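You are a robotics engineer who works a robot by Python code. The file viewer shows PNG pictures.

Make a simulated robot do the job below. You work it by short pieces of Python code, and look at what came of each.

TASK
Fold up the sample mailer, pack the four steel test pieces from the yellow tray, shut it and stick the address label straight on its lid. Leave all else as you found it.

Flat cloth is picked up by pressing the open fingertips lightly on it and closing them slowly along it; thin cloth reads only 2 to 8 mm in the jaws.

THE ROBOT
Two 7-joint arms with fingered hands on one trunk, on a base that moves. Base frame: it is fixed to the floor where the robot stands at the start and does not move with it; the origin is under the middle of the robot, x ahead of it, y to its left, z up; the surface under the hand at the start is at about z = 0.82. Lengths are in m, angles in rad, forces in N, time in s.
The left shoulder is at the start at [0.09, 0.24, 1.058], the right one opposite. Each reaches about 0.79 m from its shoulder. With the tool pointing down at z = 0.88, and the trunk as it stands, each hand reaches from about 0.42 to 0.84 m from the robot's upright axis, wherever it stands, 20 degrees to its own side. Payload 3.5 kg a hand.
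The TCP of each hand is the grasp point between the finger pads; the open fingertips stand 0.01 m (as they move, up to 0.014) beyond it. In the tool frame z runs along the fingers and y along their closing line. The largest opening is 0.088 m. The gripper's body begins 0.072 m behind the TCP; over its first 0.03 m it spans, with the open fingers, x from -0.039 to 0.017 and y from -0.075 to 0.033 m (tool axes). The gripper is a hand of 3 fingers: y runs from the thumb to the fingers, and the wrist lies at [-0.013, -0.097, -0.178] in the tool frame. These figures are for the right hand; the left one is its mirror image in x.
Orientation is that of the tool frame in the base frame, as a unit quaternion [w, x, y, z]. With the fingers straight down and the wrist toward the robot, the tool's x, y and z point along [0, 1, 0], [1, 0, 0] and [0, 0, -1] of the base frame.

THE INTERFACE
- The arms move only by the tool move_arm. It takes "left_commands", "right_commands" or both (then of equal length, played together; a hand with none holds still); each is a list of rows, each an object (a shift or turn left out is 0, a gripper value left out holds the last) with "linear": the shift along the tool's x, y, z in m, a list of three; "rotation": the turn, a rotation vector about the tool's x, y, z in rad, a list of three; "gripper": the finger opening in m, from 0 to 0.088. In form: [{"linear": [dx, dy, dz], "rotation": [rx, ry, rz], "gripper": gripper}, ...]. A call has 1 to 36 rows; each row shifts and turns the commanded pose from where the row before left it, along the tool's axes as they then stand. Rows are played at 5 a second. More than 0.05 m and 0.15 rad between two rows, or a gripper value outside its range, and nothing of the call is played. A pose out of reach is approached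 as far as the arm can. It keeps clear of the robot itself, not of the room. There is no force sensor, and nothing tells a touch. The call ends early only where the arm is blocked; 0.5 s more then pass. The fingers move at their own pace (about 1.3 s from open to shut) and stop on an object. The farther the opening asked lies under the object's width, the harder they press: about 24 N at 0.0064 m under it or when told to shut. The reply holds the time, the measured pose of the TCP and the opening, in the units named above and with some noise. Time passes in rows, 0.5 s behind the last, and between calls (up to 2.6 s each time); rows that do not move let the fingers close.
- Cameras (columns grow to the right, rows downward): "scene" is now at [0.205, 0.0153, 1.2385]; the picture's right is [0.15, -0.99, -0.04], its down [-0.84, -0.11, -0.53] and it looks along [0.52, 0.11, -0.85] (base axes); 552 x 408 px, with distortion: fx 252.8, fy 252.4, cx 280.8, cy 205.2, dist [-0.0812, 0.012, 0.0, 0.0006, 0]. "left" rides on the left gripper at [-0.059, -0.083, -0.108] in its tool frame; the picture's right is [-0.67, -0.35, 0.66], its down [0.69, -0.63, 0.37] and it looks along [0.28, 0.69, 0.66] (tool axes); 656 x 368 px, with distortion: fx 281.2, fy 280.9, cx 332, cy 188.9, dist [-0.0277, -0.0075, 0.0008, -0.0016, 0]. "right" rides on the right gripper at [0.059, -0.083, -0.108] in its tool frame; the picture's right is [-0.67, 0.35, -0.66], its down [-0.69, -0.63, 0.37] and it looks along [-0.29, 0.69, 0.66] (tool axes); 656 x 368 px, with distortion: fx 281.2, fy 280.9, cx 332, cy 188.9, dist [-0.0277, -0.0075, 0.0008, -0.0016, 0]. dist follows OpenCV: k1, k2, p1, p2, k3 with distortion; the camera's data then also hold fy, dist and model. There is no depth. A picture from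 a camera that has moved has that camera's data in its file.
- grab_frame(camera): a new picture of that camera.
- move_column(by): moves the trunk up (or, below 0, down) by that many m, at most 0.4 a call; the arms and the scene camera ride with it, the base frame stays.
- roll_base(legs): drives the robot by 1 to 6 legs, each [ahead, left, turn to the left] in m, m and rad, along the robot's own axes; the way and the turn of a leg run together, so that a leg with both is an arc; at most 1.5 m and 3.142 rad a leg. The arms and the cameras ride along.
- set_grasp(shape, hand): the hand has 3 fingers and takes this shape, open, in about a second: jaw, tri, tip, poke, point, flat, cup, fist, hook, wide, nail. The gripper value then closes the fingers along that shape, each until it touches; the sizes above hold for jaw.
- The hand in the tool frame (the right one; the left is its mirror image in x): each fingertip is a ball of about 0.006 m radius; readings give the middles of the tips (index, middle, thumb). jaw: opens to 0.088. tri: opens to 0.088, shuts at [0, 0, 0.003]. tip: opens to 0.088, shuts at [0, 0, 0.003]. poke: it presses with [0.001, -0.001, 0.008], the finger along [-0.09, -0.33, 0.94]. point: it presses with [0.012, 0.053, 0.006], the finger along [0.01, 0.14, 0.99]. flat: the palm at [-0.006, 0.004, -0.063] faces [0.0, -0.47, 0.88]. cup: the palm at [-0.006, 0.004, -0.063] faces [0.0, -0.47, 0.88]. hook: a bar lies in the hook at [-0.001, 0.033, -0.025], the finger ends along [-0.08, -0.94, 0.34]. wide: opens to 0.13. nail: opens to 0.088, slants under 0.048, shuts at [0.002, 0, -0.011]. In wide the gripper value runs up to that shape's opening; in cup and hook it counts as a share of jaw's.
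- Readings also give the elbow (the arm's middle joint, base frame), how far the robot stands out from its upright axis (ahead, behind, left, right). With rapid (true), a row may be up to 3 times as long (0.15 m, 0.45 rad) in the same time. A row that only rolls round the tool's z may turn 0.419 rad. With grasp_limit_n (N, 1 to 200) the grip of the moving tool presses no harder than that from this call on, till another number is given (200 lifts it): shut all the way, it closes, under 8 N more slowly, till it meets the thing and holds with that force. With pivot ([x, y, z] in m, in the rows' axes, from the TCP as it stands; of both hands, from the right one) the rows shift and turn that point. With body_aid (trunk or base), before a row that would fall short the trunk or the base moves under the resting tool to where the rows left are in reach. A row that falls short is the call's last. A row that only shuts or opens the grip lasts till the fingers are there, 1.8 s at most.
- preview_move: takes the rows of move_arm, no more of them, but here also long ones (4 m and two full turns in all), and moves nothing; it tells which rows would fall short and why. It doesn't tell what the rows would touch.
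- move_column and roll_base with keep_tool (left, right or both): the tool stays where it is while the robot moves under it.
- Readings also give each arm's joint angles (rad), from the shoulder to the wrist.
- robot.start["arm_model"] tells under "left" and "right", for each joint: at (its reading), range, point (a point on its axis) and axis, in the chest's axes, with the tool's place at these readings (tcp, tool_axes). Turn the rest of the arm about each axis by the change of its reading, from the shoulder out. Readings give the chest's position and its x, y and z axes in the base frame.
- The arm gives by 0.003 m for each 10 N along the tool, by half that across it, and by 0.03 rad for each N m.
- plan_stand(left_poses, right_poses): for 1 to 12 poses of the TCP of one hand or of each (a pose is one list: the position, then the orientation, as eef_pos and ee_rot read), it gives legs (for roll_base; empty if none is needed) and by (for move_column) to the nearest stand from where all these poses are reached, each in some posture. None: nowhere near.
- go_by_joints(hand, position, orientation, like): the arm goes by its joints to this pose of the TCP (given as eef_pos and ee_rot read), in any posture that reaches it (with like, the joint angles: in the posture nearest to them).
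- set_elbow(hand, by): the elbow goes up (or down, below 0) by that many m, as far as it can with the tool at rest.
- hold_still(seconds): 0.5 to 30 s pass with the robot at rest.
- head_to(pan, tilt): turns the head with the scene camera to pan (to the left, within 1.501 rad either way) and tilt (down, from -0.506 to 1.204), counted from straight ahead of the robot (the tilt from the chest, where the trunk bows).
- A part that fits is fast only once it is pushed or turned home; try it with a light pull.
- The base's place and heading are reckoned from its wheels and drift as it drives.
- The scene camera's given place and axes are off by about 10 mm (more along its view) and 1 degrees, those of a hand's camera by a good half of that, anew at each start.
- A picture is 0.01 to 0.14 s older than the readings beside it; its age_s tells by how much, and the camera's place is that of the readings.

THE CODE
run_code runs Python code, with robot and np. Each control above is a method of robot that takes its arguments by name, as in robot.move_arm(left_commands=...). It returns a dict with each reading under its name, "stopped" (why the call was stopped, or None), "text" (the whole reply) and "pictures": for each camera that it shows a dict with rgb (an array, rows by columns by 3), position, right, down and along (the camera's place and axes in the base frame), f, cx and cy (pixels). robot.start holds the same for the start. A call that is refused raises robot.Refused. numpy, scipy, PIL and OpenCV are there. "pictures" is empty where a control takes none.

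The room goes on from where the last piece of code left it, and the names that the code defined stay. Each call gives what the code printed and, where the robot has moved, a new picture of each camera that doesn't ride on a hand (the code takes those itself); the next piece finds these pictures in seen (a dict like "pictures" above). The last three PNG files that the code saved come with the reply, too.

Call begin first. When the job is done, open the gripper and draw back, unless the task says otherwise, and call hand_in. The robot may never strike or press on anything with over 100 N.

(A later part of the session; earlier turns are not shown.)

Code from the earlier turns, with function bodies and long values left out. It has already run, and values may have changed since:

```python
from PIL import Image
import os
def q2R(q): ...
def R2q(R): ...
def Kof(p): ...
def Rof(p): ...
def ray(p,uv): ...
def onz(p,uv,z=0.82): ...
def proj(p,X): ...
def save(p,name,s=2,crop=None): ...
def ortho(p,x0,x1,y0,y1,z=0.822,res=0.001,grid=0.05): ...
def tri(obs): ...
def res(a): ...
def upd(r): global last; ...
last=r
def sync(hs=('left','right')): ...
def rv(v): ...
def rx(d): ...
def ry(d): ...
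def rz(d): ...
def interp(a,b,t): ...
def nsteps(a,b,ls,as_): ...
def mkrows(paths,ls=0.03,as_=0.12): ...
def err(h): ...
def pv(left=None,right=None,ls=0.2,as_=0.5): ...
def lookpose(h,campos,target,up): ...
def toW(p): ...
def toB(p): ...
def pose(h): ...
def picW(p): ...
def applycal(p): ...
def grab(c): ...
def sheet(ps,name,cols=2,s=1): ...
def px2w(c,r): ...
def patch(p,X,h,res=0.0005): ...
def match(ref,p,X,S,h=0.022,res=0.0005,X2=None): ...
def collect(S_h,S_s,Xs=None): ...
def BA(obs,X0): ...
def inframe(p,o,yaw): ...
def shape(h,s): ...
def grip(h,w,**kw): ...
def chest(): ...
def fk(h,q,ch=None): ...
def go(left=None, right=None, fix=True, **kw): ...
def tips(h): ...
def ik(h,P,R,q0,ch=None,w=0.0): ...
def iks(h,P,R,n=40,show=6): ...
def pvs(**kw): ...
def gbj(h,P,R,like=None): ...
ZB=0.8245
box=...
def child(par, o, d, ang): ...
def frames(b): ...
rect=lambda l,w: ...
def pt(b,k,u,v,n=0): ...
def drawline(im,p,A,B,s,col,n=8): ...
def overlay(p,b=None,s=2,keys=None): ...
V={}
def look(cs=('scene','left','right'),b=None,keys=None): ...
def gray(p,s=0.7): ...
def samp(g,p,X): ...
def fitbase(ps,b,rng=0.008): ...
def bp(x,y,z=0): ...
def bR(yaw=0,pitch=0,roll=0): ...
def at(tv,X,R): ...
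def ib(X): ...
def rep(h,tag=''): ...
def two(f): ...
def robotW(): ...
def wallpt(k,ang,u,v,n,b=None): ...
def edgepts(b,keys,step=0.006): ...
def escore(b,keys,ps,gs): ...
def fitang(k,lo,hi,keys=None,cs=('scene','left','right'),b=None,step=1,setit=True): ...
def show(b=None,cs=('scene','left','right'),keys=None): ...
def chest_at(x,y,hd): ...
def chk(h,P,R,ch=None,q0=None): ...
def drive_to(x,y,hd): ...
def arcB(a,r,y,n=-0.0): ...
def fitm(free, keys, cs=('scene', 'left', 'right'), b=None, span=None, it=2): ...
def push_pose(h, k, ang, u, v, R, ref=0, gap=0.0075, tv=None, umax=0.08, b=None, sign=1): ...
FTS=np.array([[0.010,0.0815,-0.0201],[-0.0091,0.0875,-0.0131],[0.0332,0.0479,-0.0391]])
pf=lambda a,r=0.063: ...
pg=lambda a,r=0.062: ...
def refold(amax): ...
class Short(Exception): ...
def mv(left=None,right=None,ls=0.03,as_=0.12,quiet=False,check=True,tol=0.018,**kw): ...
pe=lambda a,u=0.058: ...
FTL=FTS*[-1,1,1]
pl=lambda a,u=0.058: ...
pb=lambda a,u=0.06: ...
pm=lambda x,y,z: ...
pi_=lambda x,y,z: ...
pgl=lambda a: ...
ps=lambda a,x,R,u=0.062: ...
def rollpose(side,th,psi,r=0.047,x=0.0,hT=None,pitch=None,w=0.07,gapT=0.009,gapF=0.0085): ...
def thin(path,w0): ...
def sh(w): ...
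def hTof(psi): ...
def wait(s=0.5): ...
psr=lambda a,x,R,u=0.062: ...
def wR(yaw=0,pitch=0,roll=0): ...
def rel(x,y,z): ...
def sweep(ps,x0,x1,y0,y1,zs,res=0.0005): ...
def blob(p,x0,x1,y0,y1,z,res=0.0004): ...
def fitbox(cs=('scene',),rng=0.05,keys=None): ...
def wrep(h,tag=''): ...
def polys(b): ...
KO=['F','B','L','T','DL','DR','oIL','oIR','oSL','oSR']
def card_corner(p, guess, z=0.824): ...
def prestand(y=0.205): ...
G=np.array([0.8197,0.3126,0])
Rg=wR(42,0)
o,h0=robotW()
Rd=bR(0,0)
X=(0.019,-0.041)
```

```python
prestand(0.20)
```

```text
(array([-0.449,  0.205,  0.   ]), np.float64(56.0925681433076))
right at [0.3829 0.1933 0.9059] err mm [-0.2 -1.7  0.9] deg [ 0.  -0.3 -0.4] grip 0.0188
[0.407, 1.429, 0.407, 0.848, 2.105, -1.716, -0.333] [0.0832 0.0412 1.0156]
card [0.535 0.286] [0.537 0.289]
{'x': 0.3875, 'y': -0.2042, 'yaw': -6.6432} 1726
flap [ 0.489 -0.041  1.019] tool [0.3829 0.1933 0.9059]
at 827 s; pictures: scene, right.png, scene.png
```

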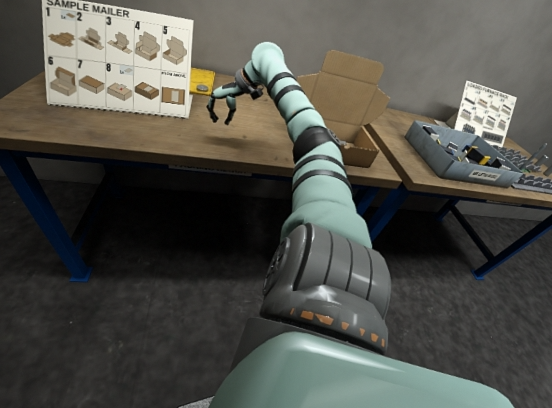

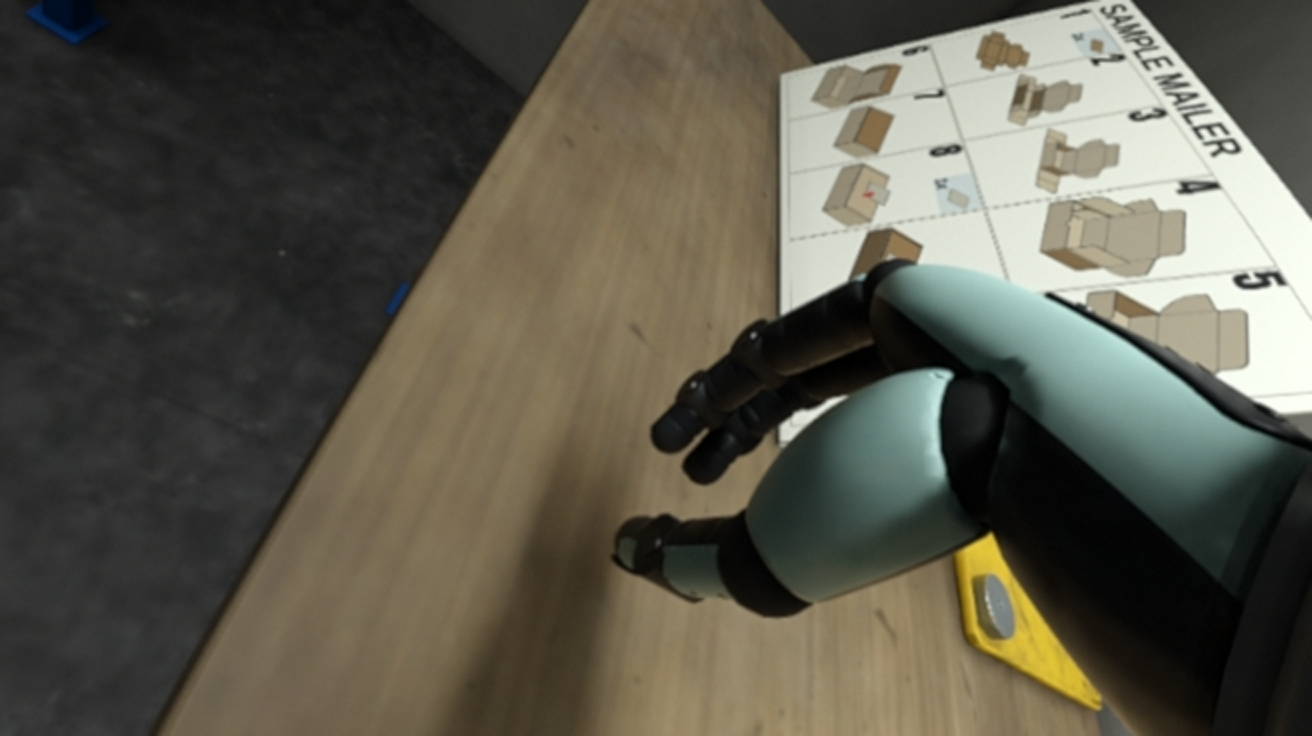

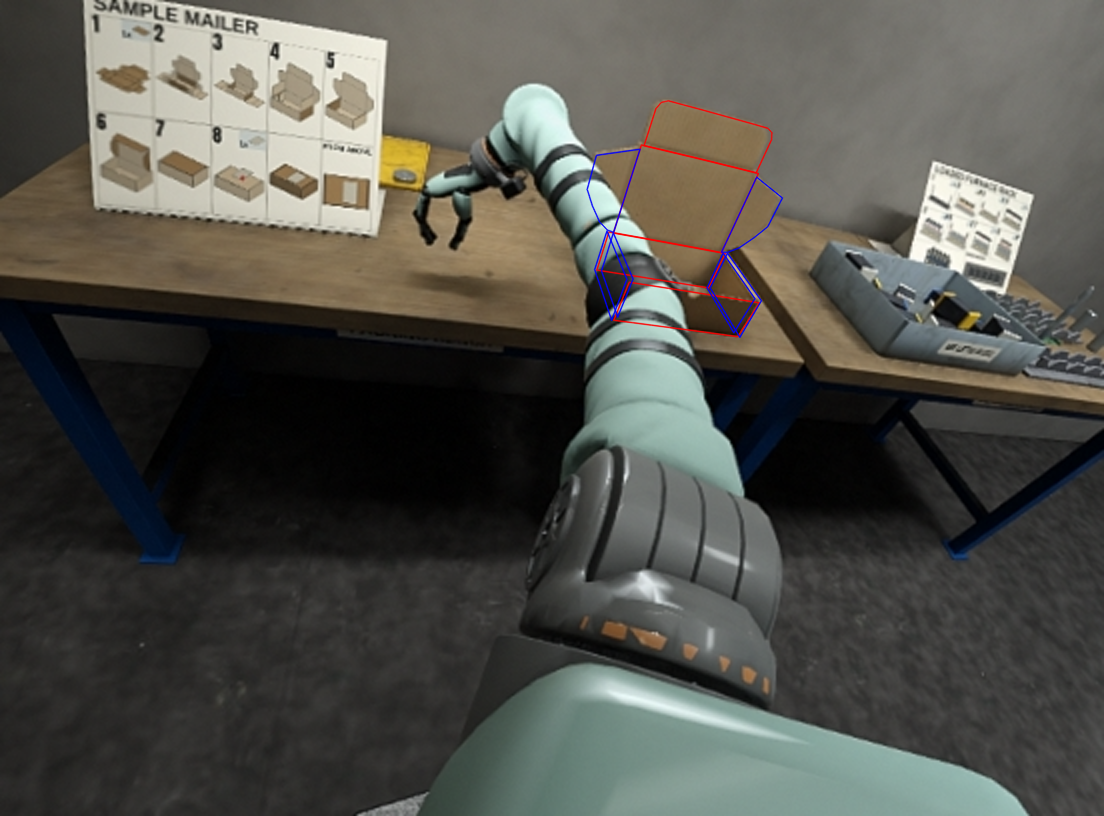

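```python
o,h0=robotW(); drive_to(-0.27,0.204,h0); print(pose('right')[0],toW(last['right_elbow']))
drive_to(-0.085,0.202,h0); print(pose('right')[0],toW(last['right_elbow']))
go(right=(np.array([0.775,0.185,0.89]),wR(50,0),0.058)); print(last['right_joint angles'],toW(last['right_elbow']))
look(('scene','right'))
d=blob(V['right'],0.745,0.83,0.19,0.275,0.8385); print('disc',d)
Image.fromarray(ortho(V['right'],0.70,0.85,0.17,0.31,z=0.834,res=0.0002,grid=0.01)).save('c.png')
```

```text
(array([-0.2712,  0.2082,  0.    ]), np.float64(56.60823015892534))
[0.562  0.194  0.9059] [0.2597 0.0436 1.0154]
(array([-0.0855,  0.2043,  0.    ]), np.float64(55.519610348176776))
[0.7526 0.1784 0.9052] [0.4483 0.0324 1.0167]
right at [0.7736 0.1844 0.8895] err mm [-1.4 -0.6 -0.5] deg [0.2 0.2 0. ] grip 0.0604
[0.394, 1.422, 0.339, 0.89, 1.915, -1.489, -0.119] [0.4453 0.0256 1.012 ]
disc [784.6 231.6  46.   46.    0. ]
at 833 s; pictures: scene, scene.png, right.png, c.png
```

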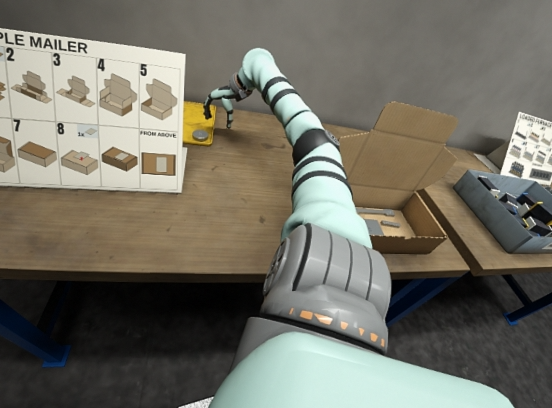

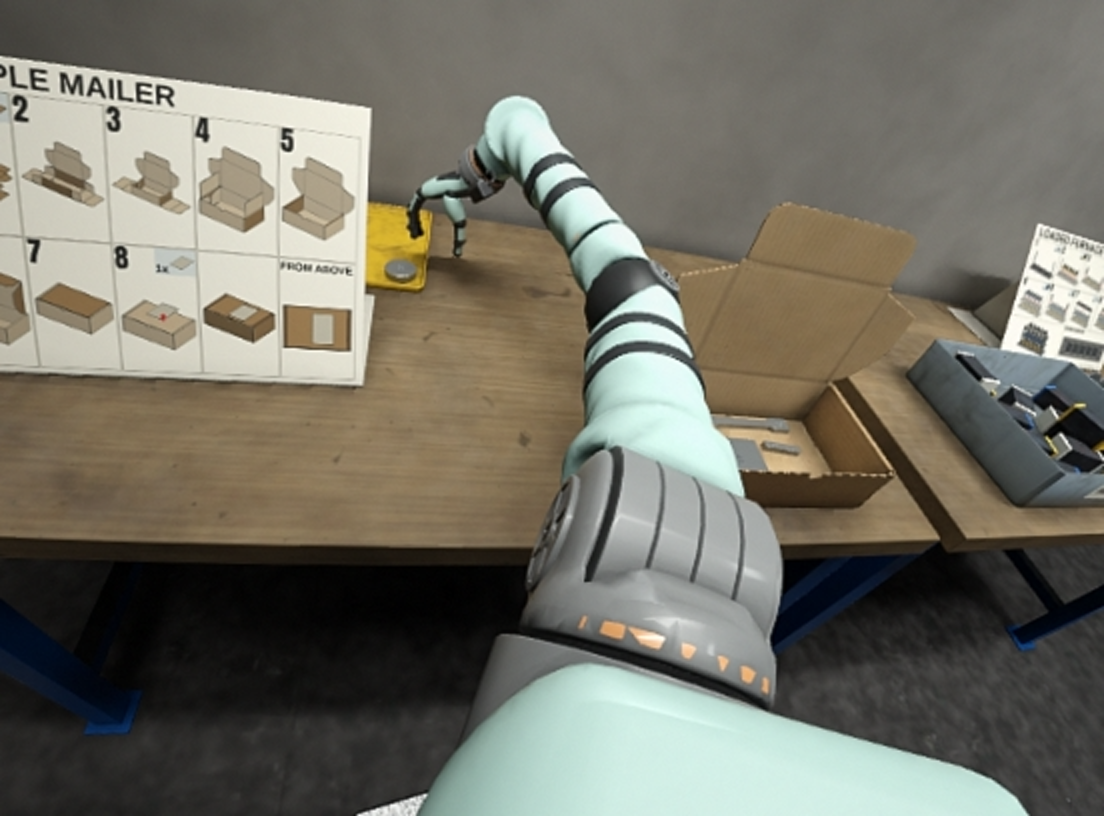

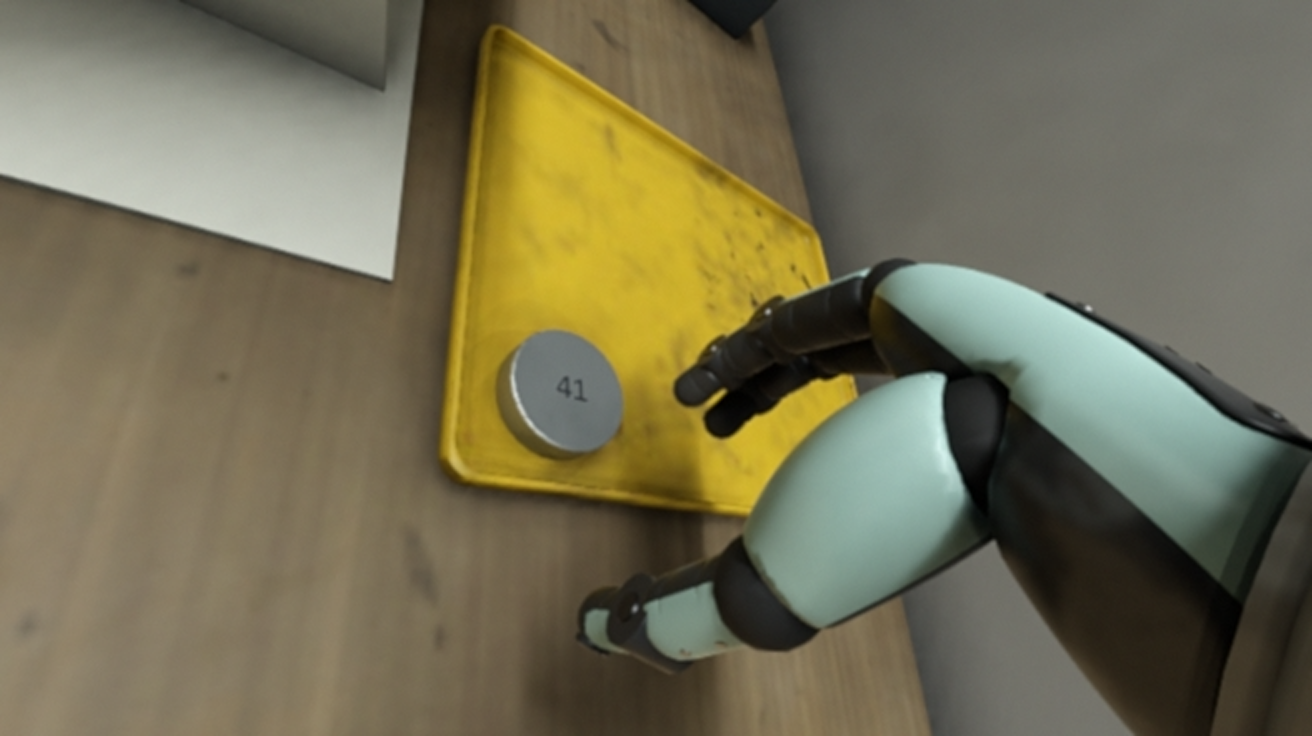

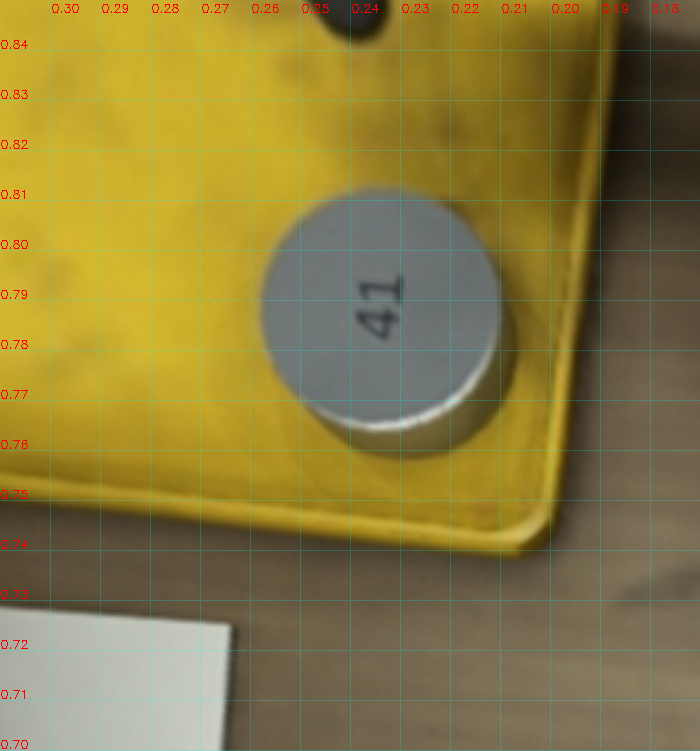

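```python
G=np.array([0.7864,0.2327,0])+0.001*np.array([np.cos(0.58),np.sin(0.58),0]); Rg=wR(34,1)
go(right=[(G+[0,0,0.862],Rg)],ls=0.012); print(toW(last['right_elbow']),last['right_joint angles'])
for z in (0.846,0.838,0.8345):
    mv(right=(G+[0,0,z],Rg),ls=0.005,quiet=True); wrep('right',z)
look(('right',)); os.replace('right.png','a.png')
mv(right=(None,None,0.0),grasp_limit_n=18,quiet=True); wait(0.8); wrep('right')
mv(right=(G+[0,0,0.852],Rg),ls=0.004,quiet=True); wait(1.5); wrep('right')
look(('right',)); Image.open('a.png').save('a.png')
```

```text
right at [0.7875 0.2326 0.8631] err mm [ 0.2 -0.7  1.1] deg [-0.   0.2  0. ] grip 0.0605
[0.4507 0.0448 1.0002] [0.469, 1.384, 0.143, 1.012, 1.634, -1.278, 0.279]
0.846 right err [-0.3 -1.1  0.4] [-0.   0.2  0. ] tips [[813.2, 256.1, 842.9], [820.9, 244.6, 843.1], [756.7, 212.8, 843.2]] w 0.0605
0.838 right err [-0.3 -2.4  0.5] [-0.   0.2  0. ] tips [[813.2, 254.7, 835.0], [820.9, 243.3, 835.2], [756.6, 211.5, 835.3]] w 0.0605
0.8345 right err [ 0.1 -2.6  0. ] [-0.   0.2  0. ] tips [[813.6, 254.6, 831.0], [821.2, 243.1, 831.2], [757.0, 211.3, 831.3]] w 0.0605
 right err [ 0.3 -2.7  0.1] [-0.   0.2  0. ] tips [[803.7, 249.3, 830.6], [811.6, 236.0, 832.4], [762.7, 213.4, 831.5]] w 0.038
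 right err [ 0.4 -0.5 -0.9] [-0.   0.2  0. ] tips [[803.8, 251.4, 847.1], [811.7, 238.2, 848.9], [763.0, 215.1, 847.1]] w 0.0367
at 842 s; pictures: scene, right.png, a.png
```

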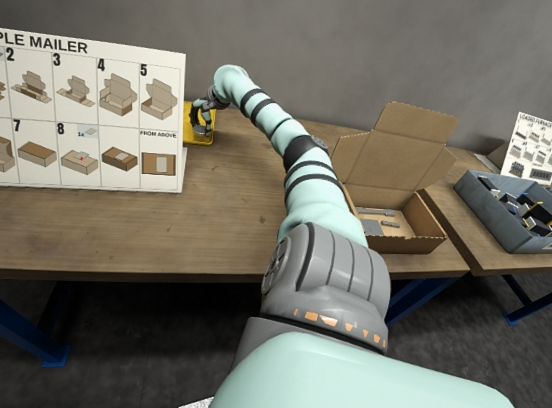

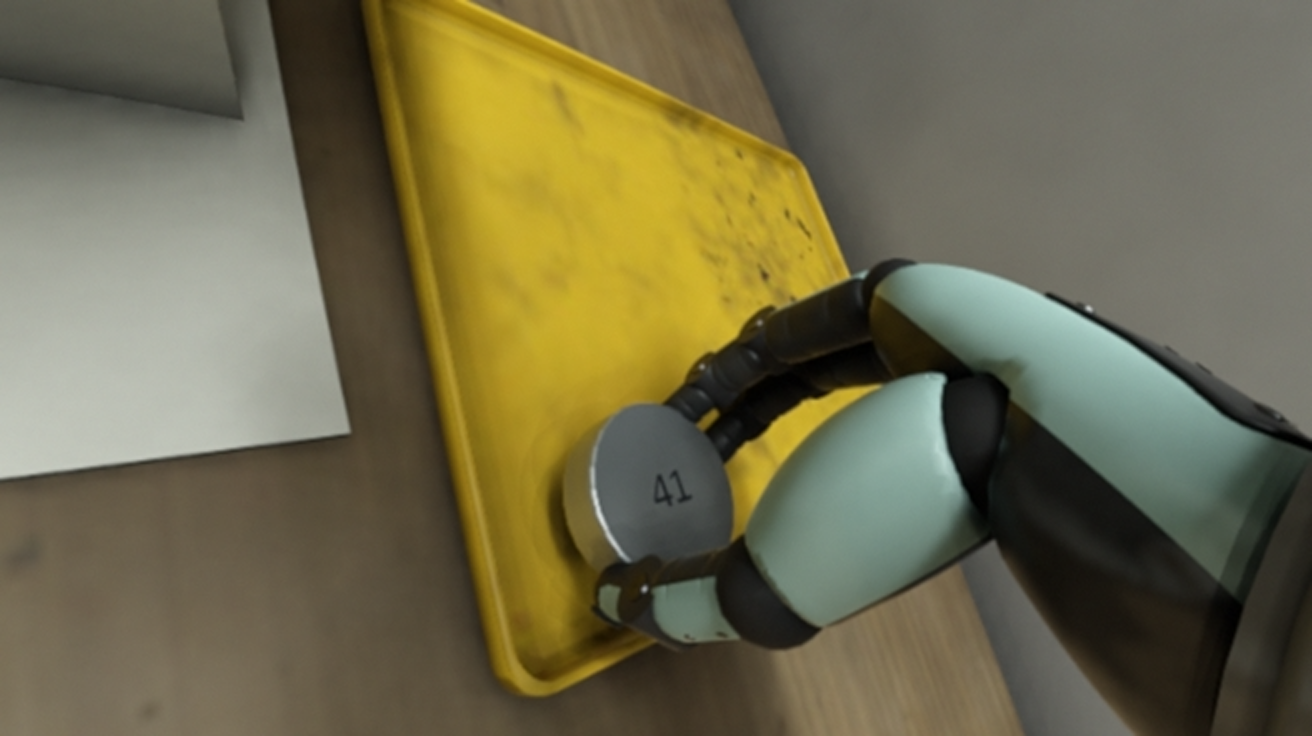

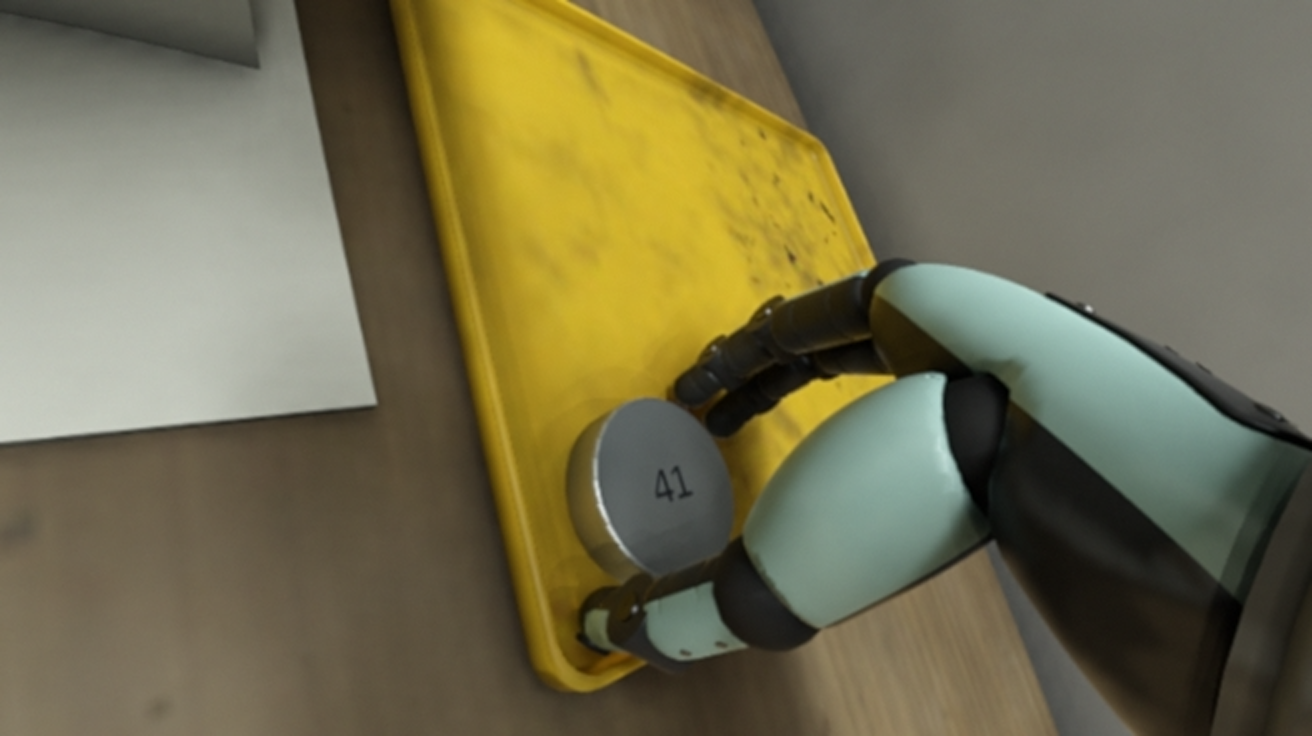

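```python
mv(right=[(G+[0,0,0.868],Rg),(np.array([0.768,0.20,0.87]),wR(55,1)),(np.array([0.742,0.192,0.87]),wR(75,1))],ls=0.012,as_=0.07,quiet=True); wrep('right'); print(toW(last['right_elbow']))
assert toW(last['right_elbow'])[1]>0.028
o,h0=robotW(); drive_to(-0.465,o[1]+0.005,h0); wrep('right')
P=pose('right')[0].copy()
go(right=[(np.array([0.352,0.18,0.935]),wR(80,1))],ls=0.012,as_=0.09); print(last['right_joint angles'],toW(last['right_elbow']))
o,h0=robotW(); drive_to(o[0],o[1]-0.42,h0); wrep('right')
look(('scene','right')); box['y']-=0.015; box['x']-=0.003; fitbox(cs=('scene','right'),rng=0.03); show(box,('scene','right'),keys=KO); print(ib(pose('right')[0]))
```

```text
right err [-0.4 -2.8 -1.9] [ 0.3 -0.2 -0.2] tips [[741.8, 213.9, 864.3], [756.0, 208.3, 864.0], [734.1, 160.5, 864.7]] w 0.0363
[0.4467 0.0371 0.9949]
(array([-0.4709,  0.2069,  0.    ]), np.float64(55.462314568663686))
 right err [0. 0. 0.] [0. 0. 0.] tips [[353.4, 221.3, 865.4], [367.6, 215.6, 865.2], [345.5, 168.0, 865.8]] w 0.0363
right at [0.351  0.1807 0.9348] err mm [-1.   0.7 -0.2] deg [-0.1 -0.  -0.1] grip 0.0359
[0.583, 1.478, 0.34, 0.691, 2.272, -1.977, -0.463] [0.067  0.0556 1.0375]
(array([-0.4734, -0.2171,  0.    ]), np.float64(55.23313145061136))
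 right err [0. 0. 0.] [0. 0. 0.] tips [[352.8, -225.6, 931.9], [364.7, -228.4, 931.3], [347.3, -279.0, 932.4]] w 0.0365
{'x': 0.3855, 'y': -0.2125, 'yaw': -6.6432} 2677
[-0.0288 -0.0401  0.11  ]
at 854 s; pictures: scene, scene.png, right.png
```

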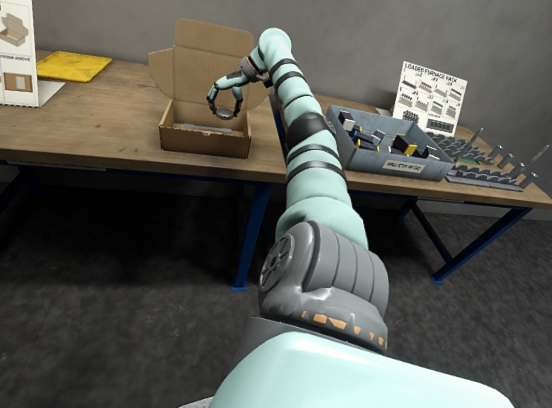

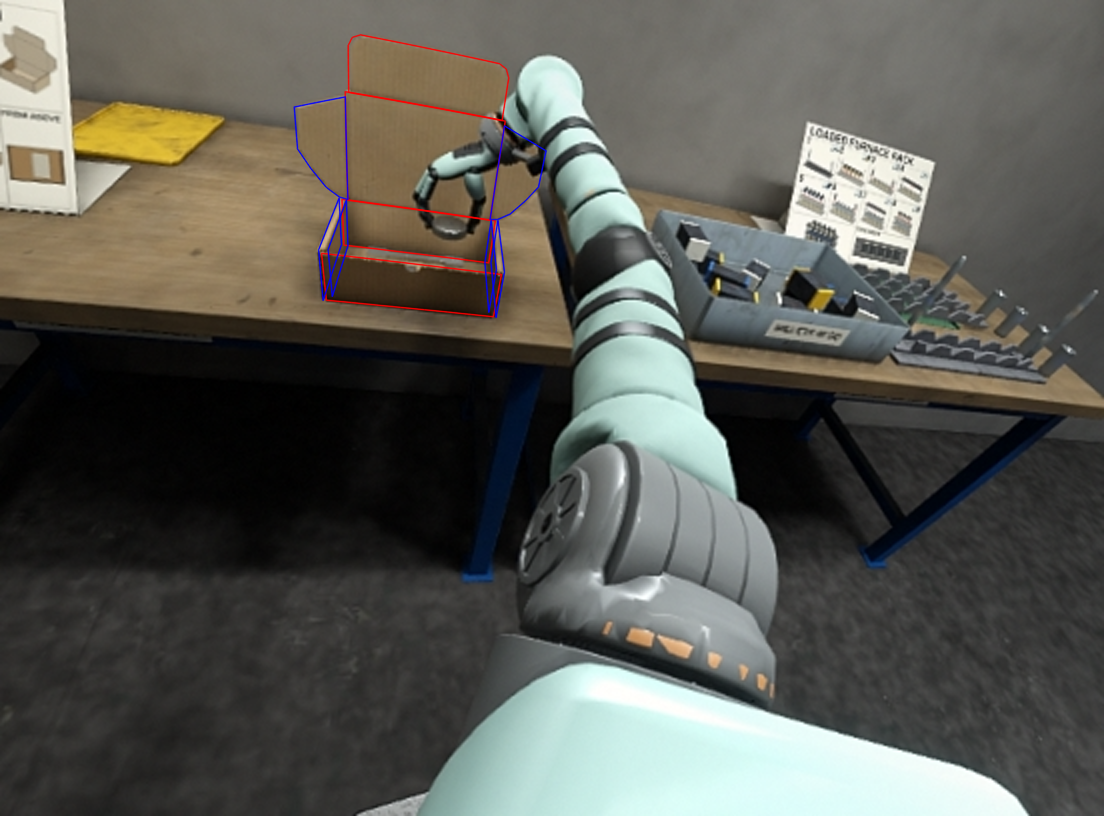

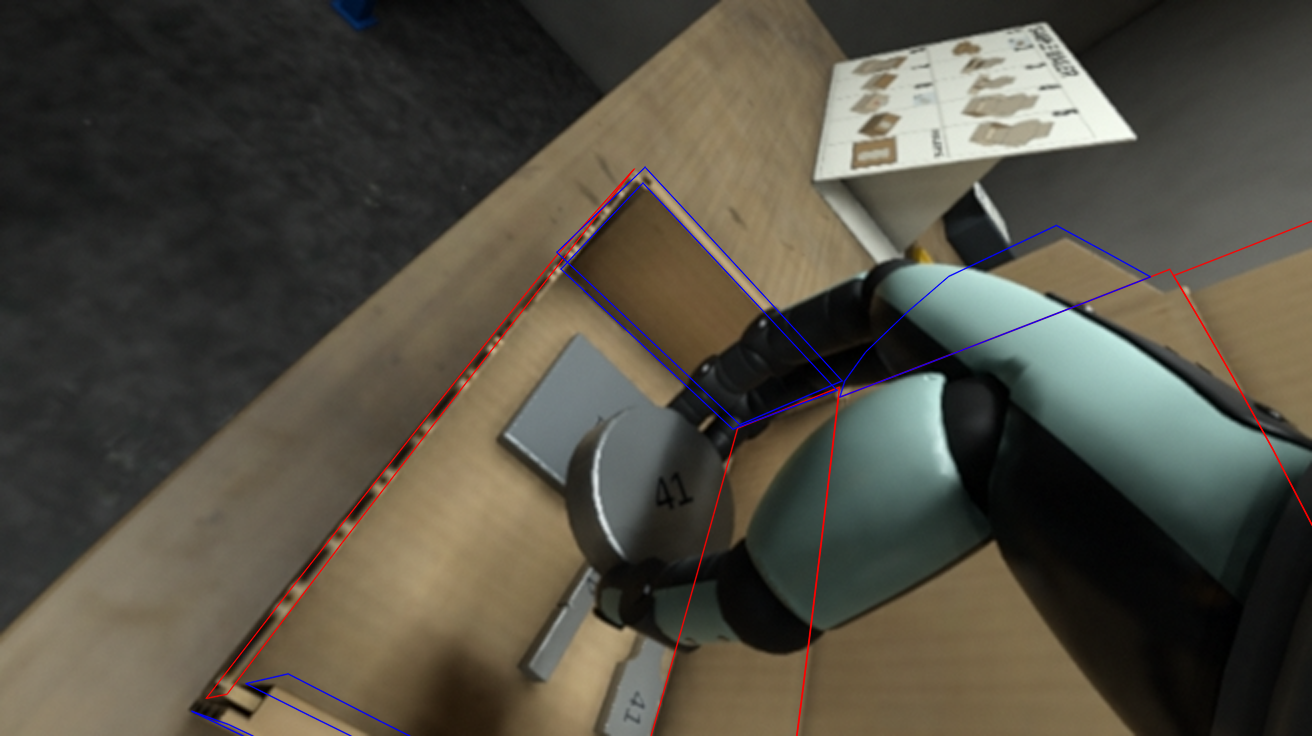

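```python
p=V['right']
print('charpy front-bottom',[np.round(ib(onz(p,uv,ZB)[0]),4) for uv in [(259,333),(291,285)]],'plate corner',np.round(ib(onz(p,(249,220),ZB)[0]),4),np.round(ib(onz(p,(289,166),ZB+0.009)[0]),4),'right wall inner top',np.round(ib(onz(p,(137,343),ZB+0.0795)[0]),4))
Rd=bR(86,-1); X=(-0.021,-0.040)
go(right=(bp(*X,0.10),Rd),ls=0.01)
mv(right=[(bp(*X,0.035),Rd)],ls=0.01,quiet=True); rep('right')
look(('right','scene'))
```

```text
charpy front-bottom [array([ 0.0062, -0.0676,  0.    ]), array([ 0.0151, -0.0217,  0.    ])] plate corner [-0.0477  0.0044  0.    ] [-0.0458  0.0759  0.009 ] right wall inner top [-0.0761 -0.112   0.0795]
right at [ 0.3607 -0.2499  0.925 ] err mm [ 0.7 -0.1  0.5] deg [ 0.2 -0.1 -0.1] grip 0.0365
 right err [ 0.2 -0.5  0.5] [ 0.2 -0.1 -0.1] tips(box mm) [[-22.8, -17.3, 32.2], [-10.7, -18.8, 31.6], [-23.3, -70.3, 33.3]] w 0.0365
at 857 s; pictures: scene, right.png, scene.png
```

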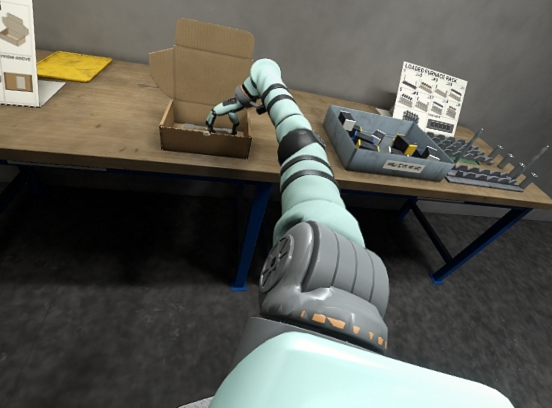

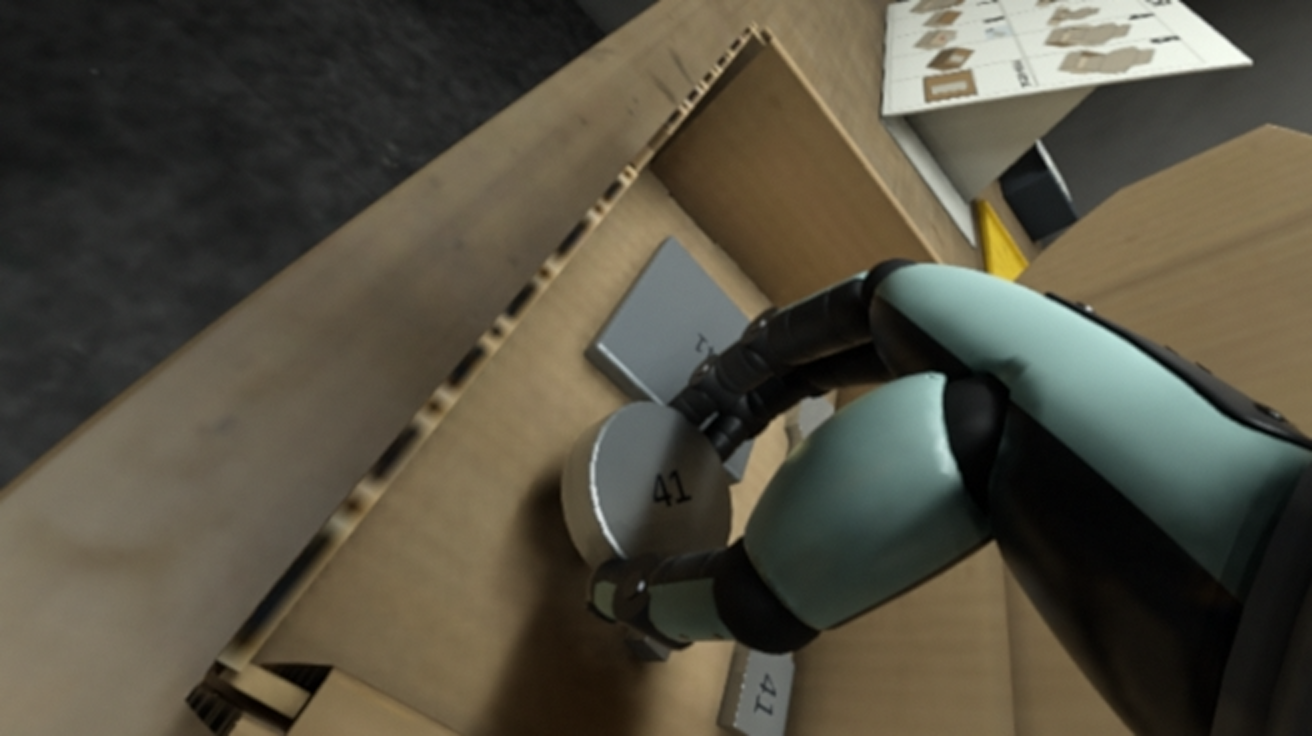

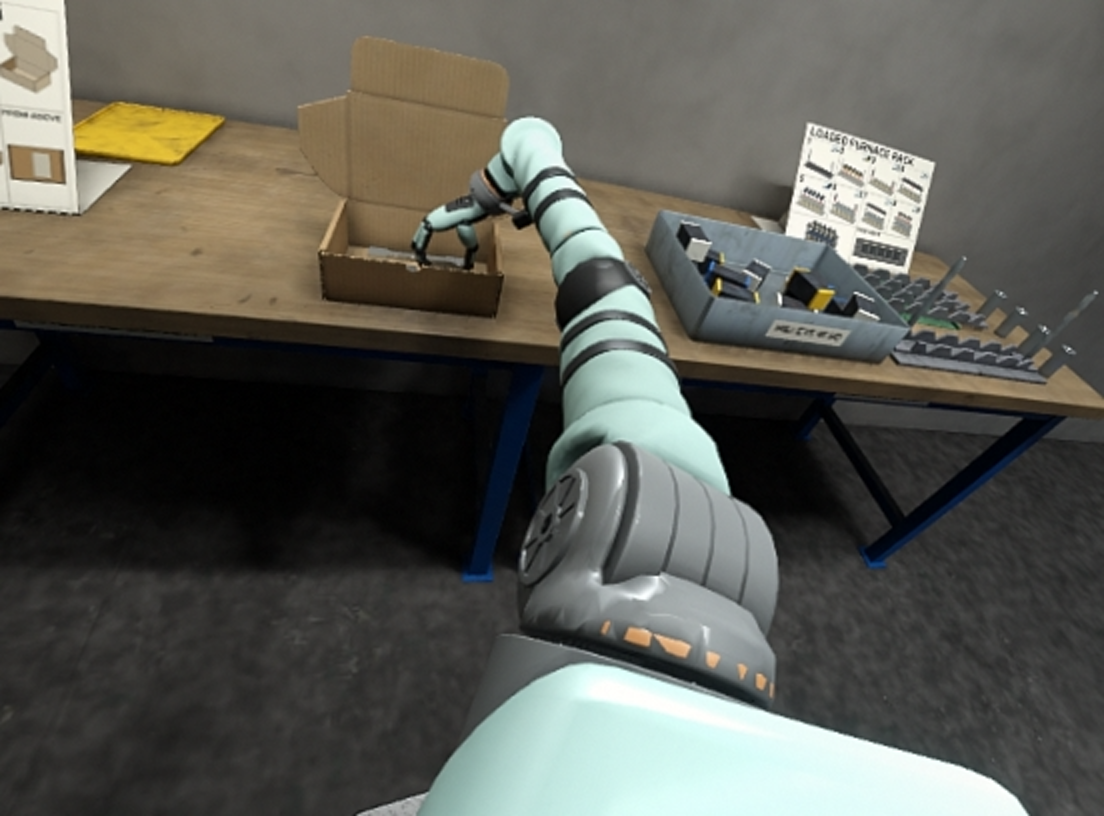

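```python
Rd=bR(86,0.5)
for z in (0.018,0.013,0.010,0.008):
    mv(right=(bp(*X,z),Rd),ls=0.004,quiet=True); rep('right',z)
mv(right=(None,None,0.056),quiet=True,grasp_limit_n=200); wait(0.5); rep('right')
mv(right=[(bp(*X,0.03),Rd),(bp(-0.025,-0.035,0.115),Rd)],ls=0.012,quiet=True)
go(right=(bp(-0.02,-0.06,0.125),bR(70,-5)))
look(('right','scene'))
```

```text
0.018 right err [0.5 0.1 1.1] [-0.  -0.  -0.1] tips(box mm) [[-23.8, -16.3, 16.0], [-10.4, -18.1, 15.7], [-20.6, -69.7, 16.8]] w 0.0368
0.013 right err [0.9 0.1 0.7] [-0.  -0.  -0.1] tips(box mm) [[-23.4, -16.2, 10.6], [-10.0, -18.0, 10.3], [-21.2, -70.0, 11.2]] w 0.0366
0.01 right err [ 0.4 -0.7 -0.1] [-0.  -0.  -0.1] tips(box mm) [[-23.8, -17.1, 6.8], [-10.4, -18.9, 6.5], [-21.6, -70.8, 7.4]] w 0.0366
0.008 right err [0.  0.2 0.9] [-0.1 -0.1 -0.1] tips(box mm) [[-24.3, -16.2, 5.8], [-10.9, -18.0, 5.5], [-24.1, -69.5, 5.6]] w 0.0365
 right err [0.4 0.4 0.2] [-0.1 -0.1 -0.2] tips(box mm) [[-23.5, -5.3, 4.7], [-8.6, -4.5, 5.5], [-23.1, -74.9, 4.4]] w 0.0586
right at [ 0.3603 -0.2713  0.9505] err mm [ 1.5 -1.6  1. ] deg [-0.   0.8 -0.1] grip 0.0579
at 866 s; pictures: scene, right.png, scene.png
```

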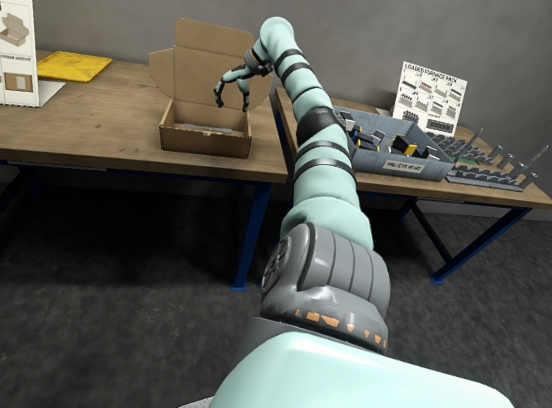

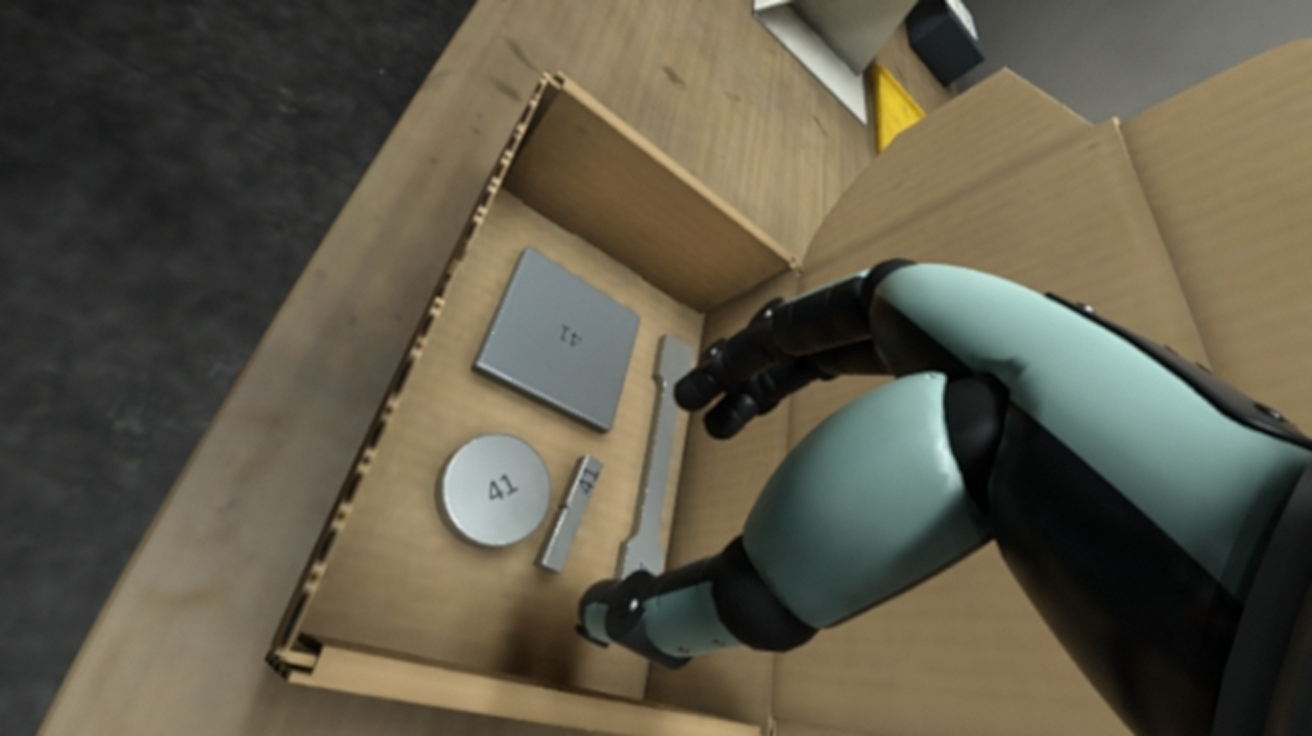

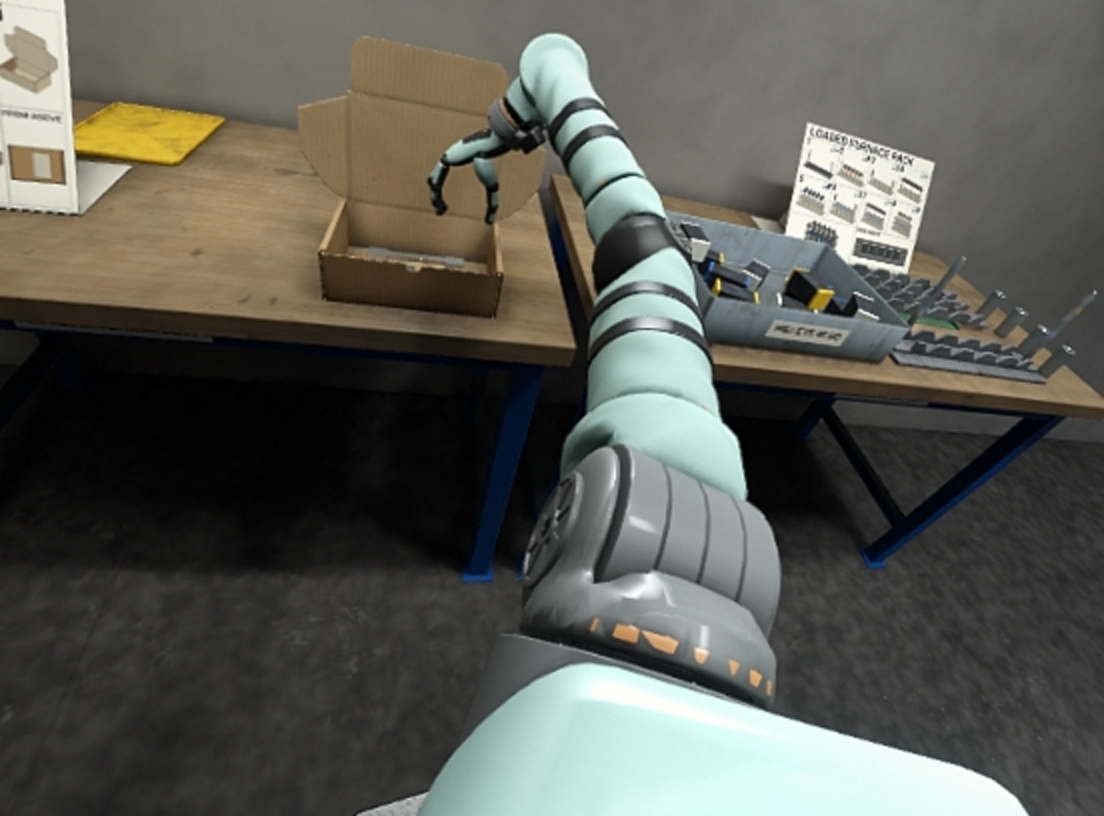

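```python
o,h0=robotW()
go(right=[(bp(-0.14,-0.03,0.14),bR(75,5)),(rel(0.46,-0.2,0.97),wR(h0+50,10))]); print(last['right_joint angles'],toW(last['right_elbow']))
upd(robot.head_to(pan=0.0,tilt=0.62))
upd(robot.move_column(by=0.04)); sync()
upd(robot.roll_base(legs=[[0,0,float(np.radians(box['yaw']-h0))]])); sync(); print(robotW())
T_=bp(-0.68,0,0); drive_to(T_[0],T_[1],box['yaw'])
look(('scene',)); fitbox(rng=0.04); show(box,('scene',),keys=KO); print(ib(pose('left')[0]),ib(pose('right')[0]),last['left_joint angles'],last['right_joint angles'])
```

```text
right at [-0.0444  0.0465  0.9678] err mm [ 2.4 -0.5 -2.2] deg [-0.  -0.1  0.1] grip 0.0579
[0.909, 1.602, -0.22, 2.279, 2.065, -1.152, 0.456] [ 0.0762 -0.3417  1.0585]
(array([-0.472 , -0.2156,  0.    ]), np.float64(-4.927437038125079))
(array([-0.2884, -0.1343,  0.    ]), np.float64(-6.7609019825437136))
{'x': 0.3848, 'y': -0.1906, 'yaw': -6.1432} 1935
[-0.2112  0.1815  0.1558] [-0.2164 -0.2188  0.1831] [0.976, 1.588, -0.506, 2.257, 1.929, -1.002, 0.393] [0.997, 1.573, -0.419, 2.225, 2.035, -1.11, 0.408]
at 880 s; pictures: scene, scene.png
```

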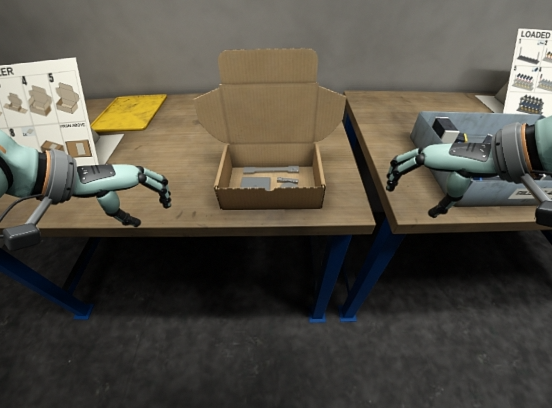

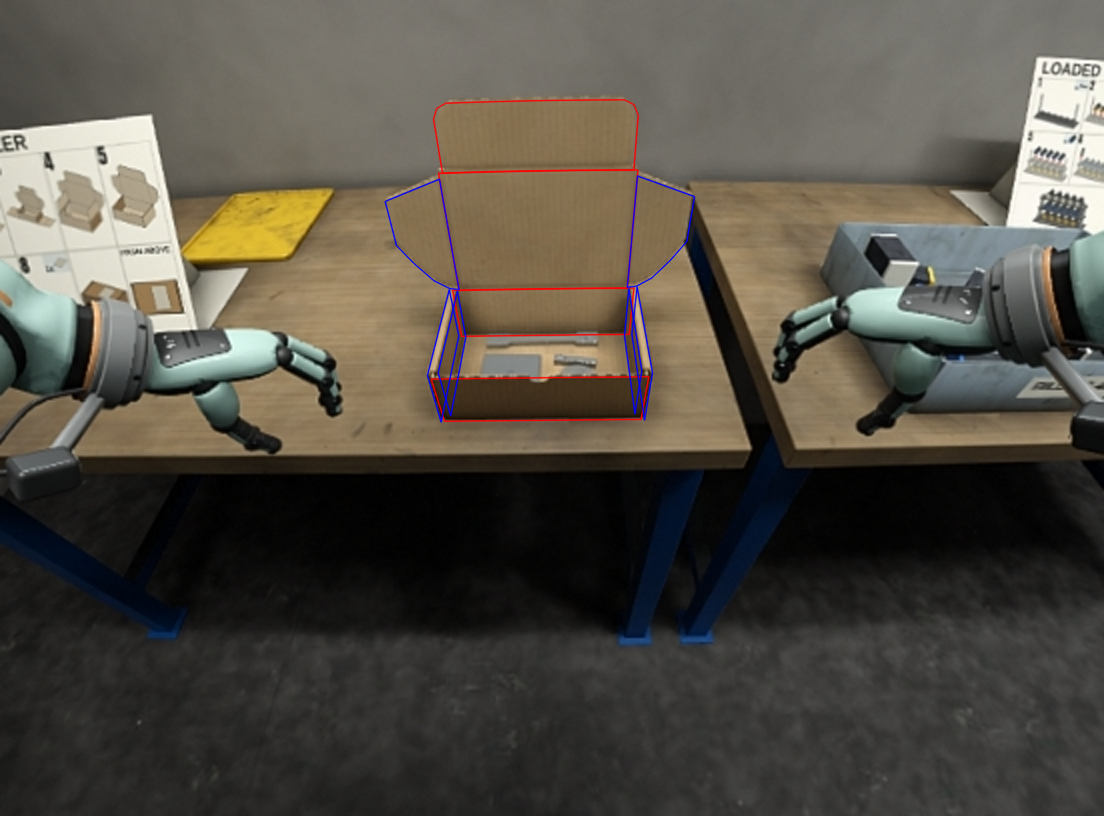

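```python
T_=bp(-0.55,0,0); drive_to(T_[0],T_[1],box['yaw'])
shape('left','flat'); shape('right','flat'); wait(0.5)
go(left=(at(FTL[1],bp(-0.03,0.15,0.16),bR(-66,8))),right=(at(FTS[1],bp(-0.03,-0.15,0.16),bR(66,8))))
print(last['left_joint angles'],last['right_joint angles'],ib(toW(last['left_elbow'])),ib(toW(last['right_elbow'])))
print(FTS,FTL,last['right_fingertips'],last['left_fingertips'])
look(); fitbox(cs=('scene','left','right'),rng=0.012); fitm(['x','y','yaw','B','F','L','T','DL','DR'],KO,it=2); show(box,keys=KO)
```

```text
(array([-0.1599, -0.131 ,  0.    ]), np.float64(-5.901465289847478))
left at [0.3358 0.0399 0.9575] err mm [-0.6  0.2 -1.8] deg [ 0.4 -0.1 -0.1] grip 0.0808
right at [ 0.2887 -0.4043  0.959 ] err mm [ 0.2  1.  -0.3] deg [-0.  -0.  -0.1] grip 0.0804
[0.93, 1.484, -0.49, 2.046, 2.257, -1.171, -0.112] [0.859, 1.468, -0.396, 2.039, 2.265, -1.215, -0.103] [-0.3334  0.5191  0.2537] [-0.3351 -0.515   0.2407]
[[ 0.01    0.0815 -0.0201]
 [-0.0091  0.0875 -0.0131]
 [ 0.0332  0.0479 -0.0391]] [[-0.01    0.0815 -0.0201]
 [ 0.0091  0.0875 -0.0131]
 [-0.0332  0.0479 -0.0391]] [[0.0104, 0.0794, -0.0209], [-0.0093, 0.089, -0.0161], [0.0354, 0.0489, -0.0397]] [[-0.0085, 0.0799, -0.0214], [0.0094, 0.0898, -0.0165], [-0.0342, 0.0477, -0.0398]]
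{'x': 0.3901, 'y': -0.192, 'yaw': -6.1432} 4857
{'x': 0.3901, 'y': -0.192, 'yaw': -5.8932, 'B': 87.6, 'F': 86.1, 'L': -0.5, 'T': -3.5, 'DL': 0.7, 'DR': 2.1} 5113
at 886 s; pictures: scene, scene.png, left.png, right.png
```

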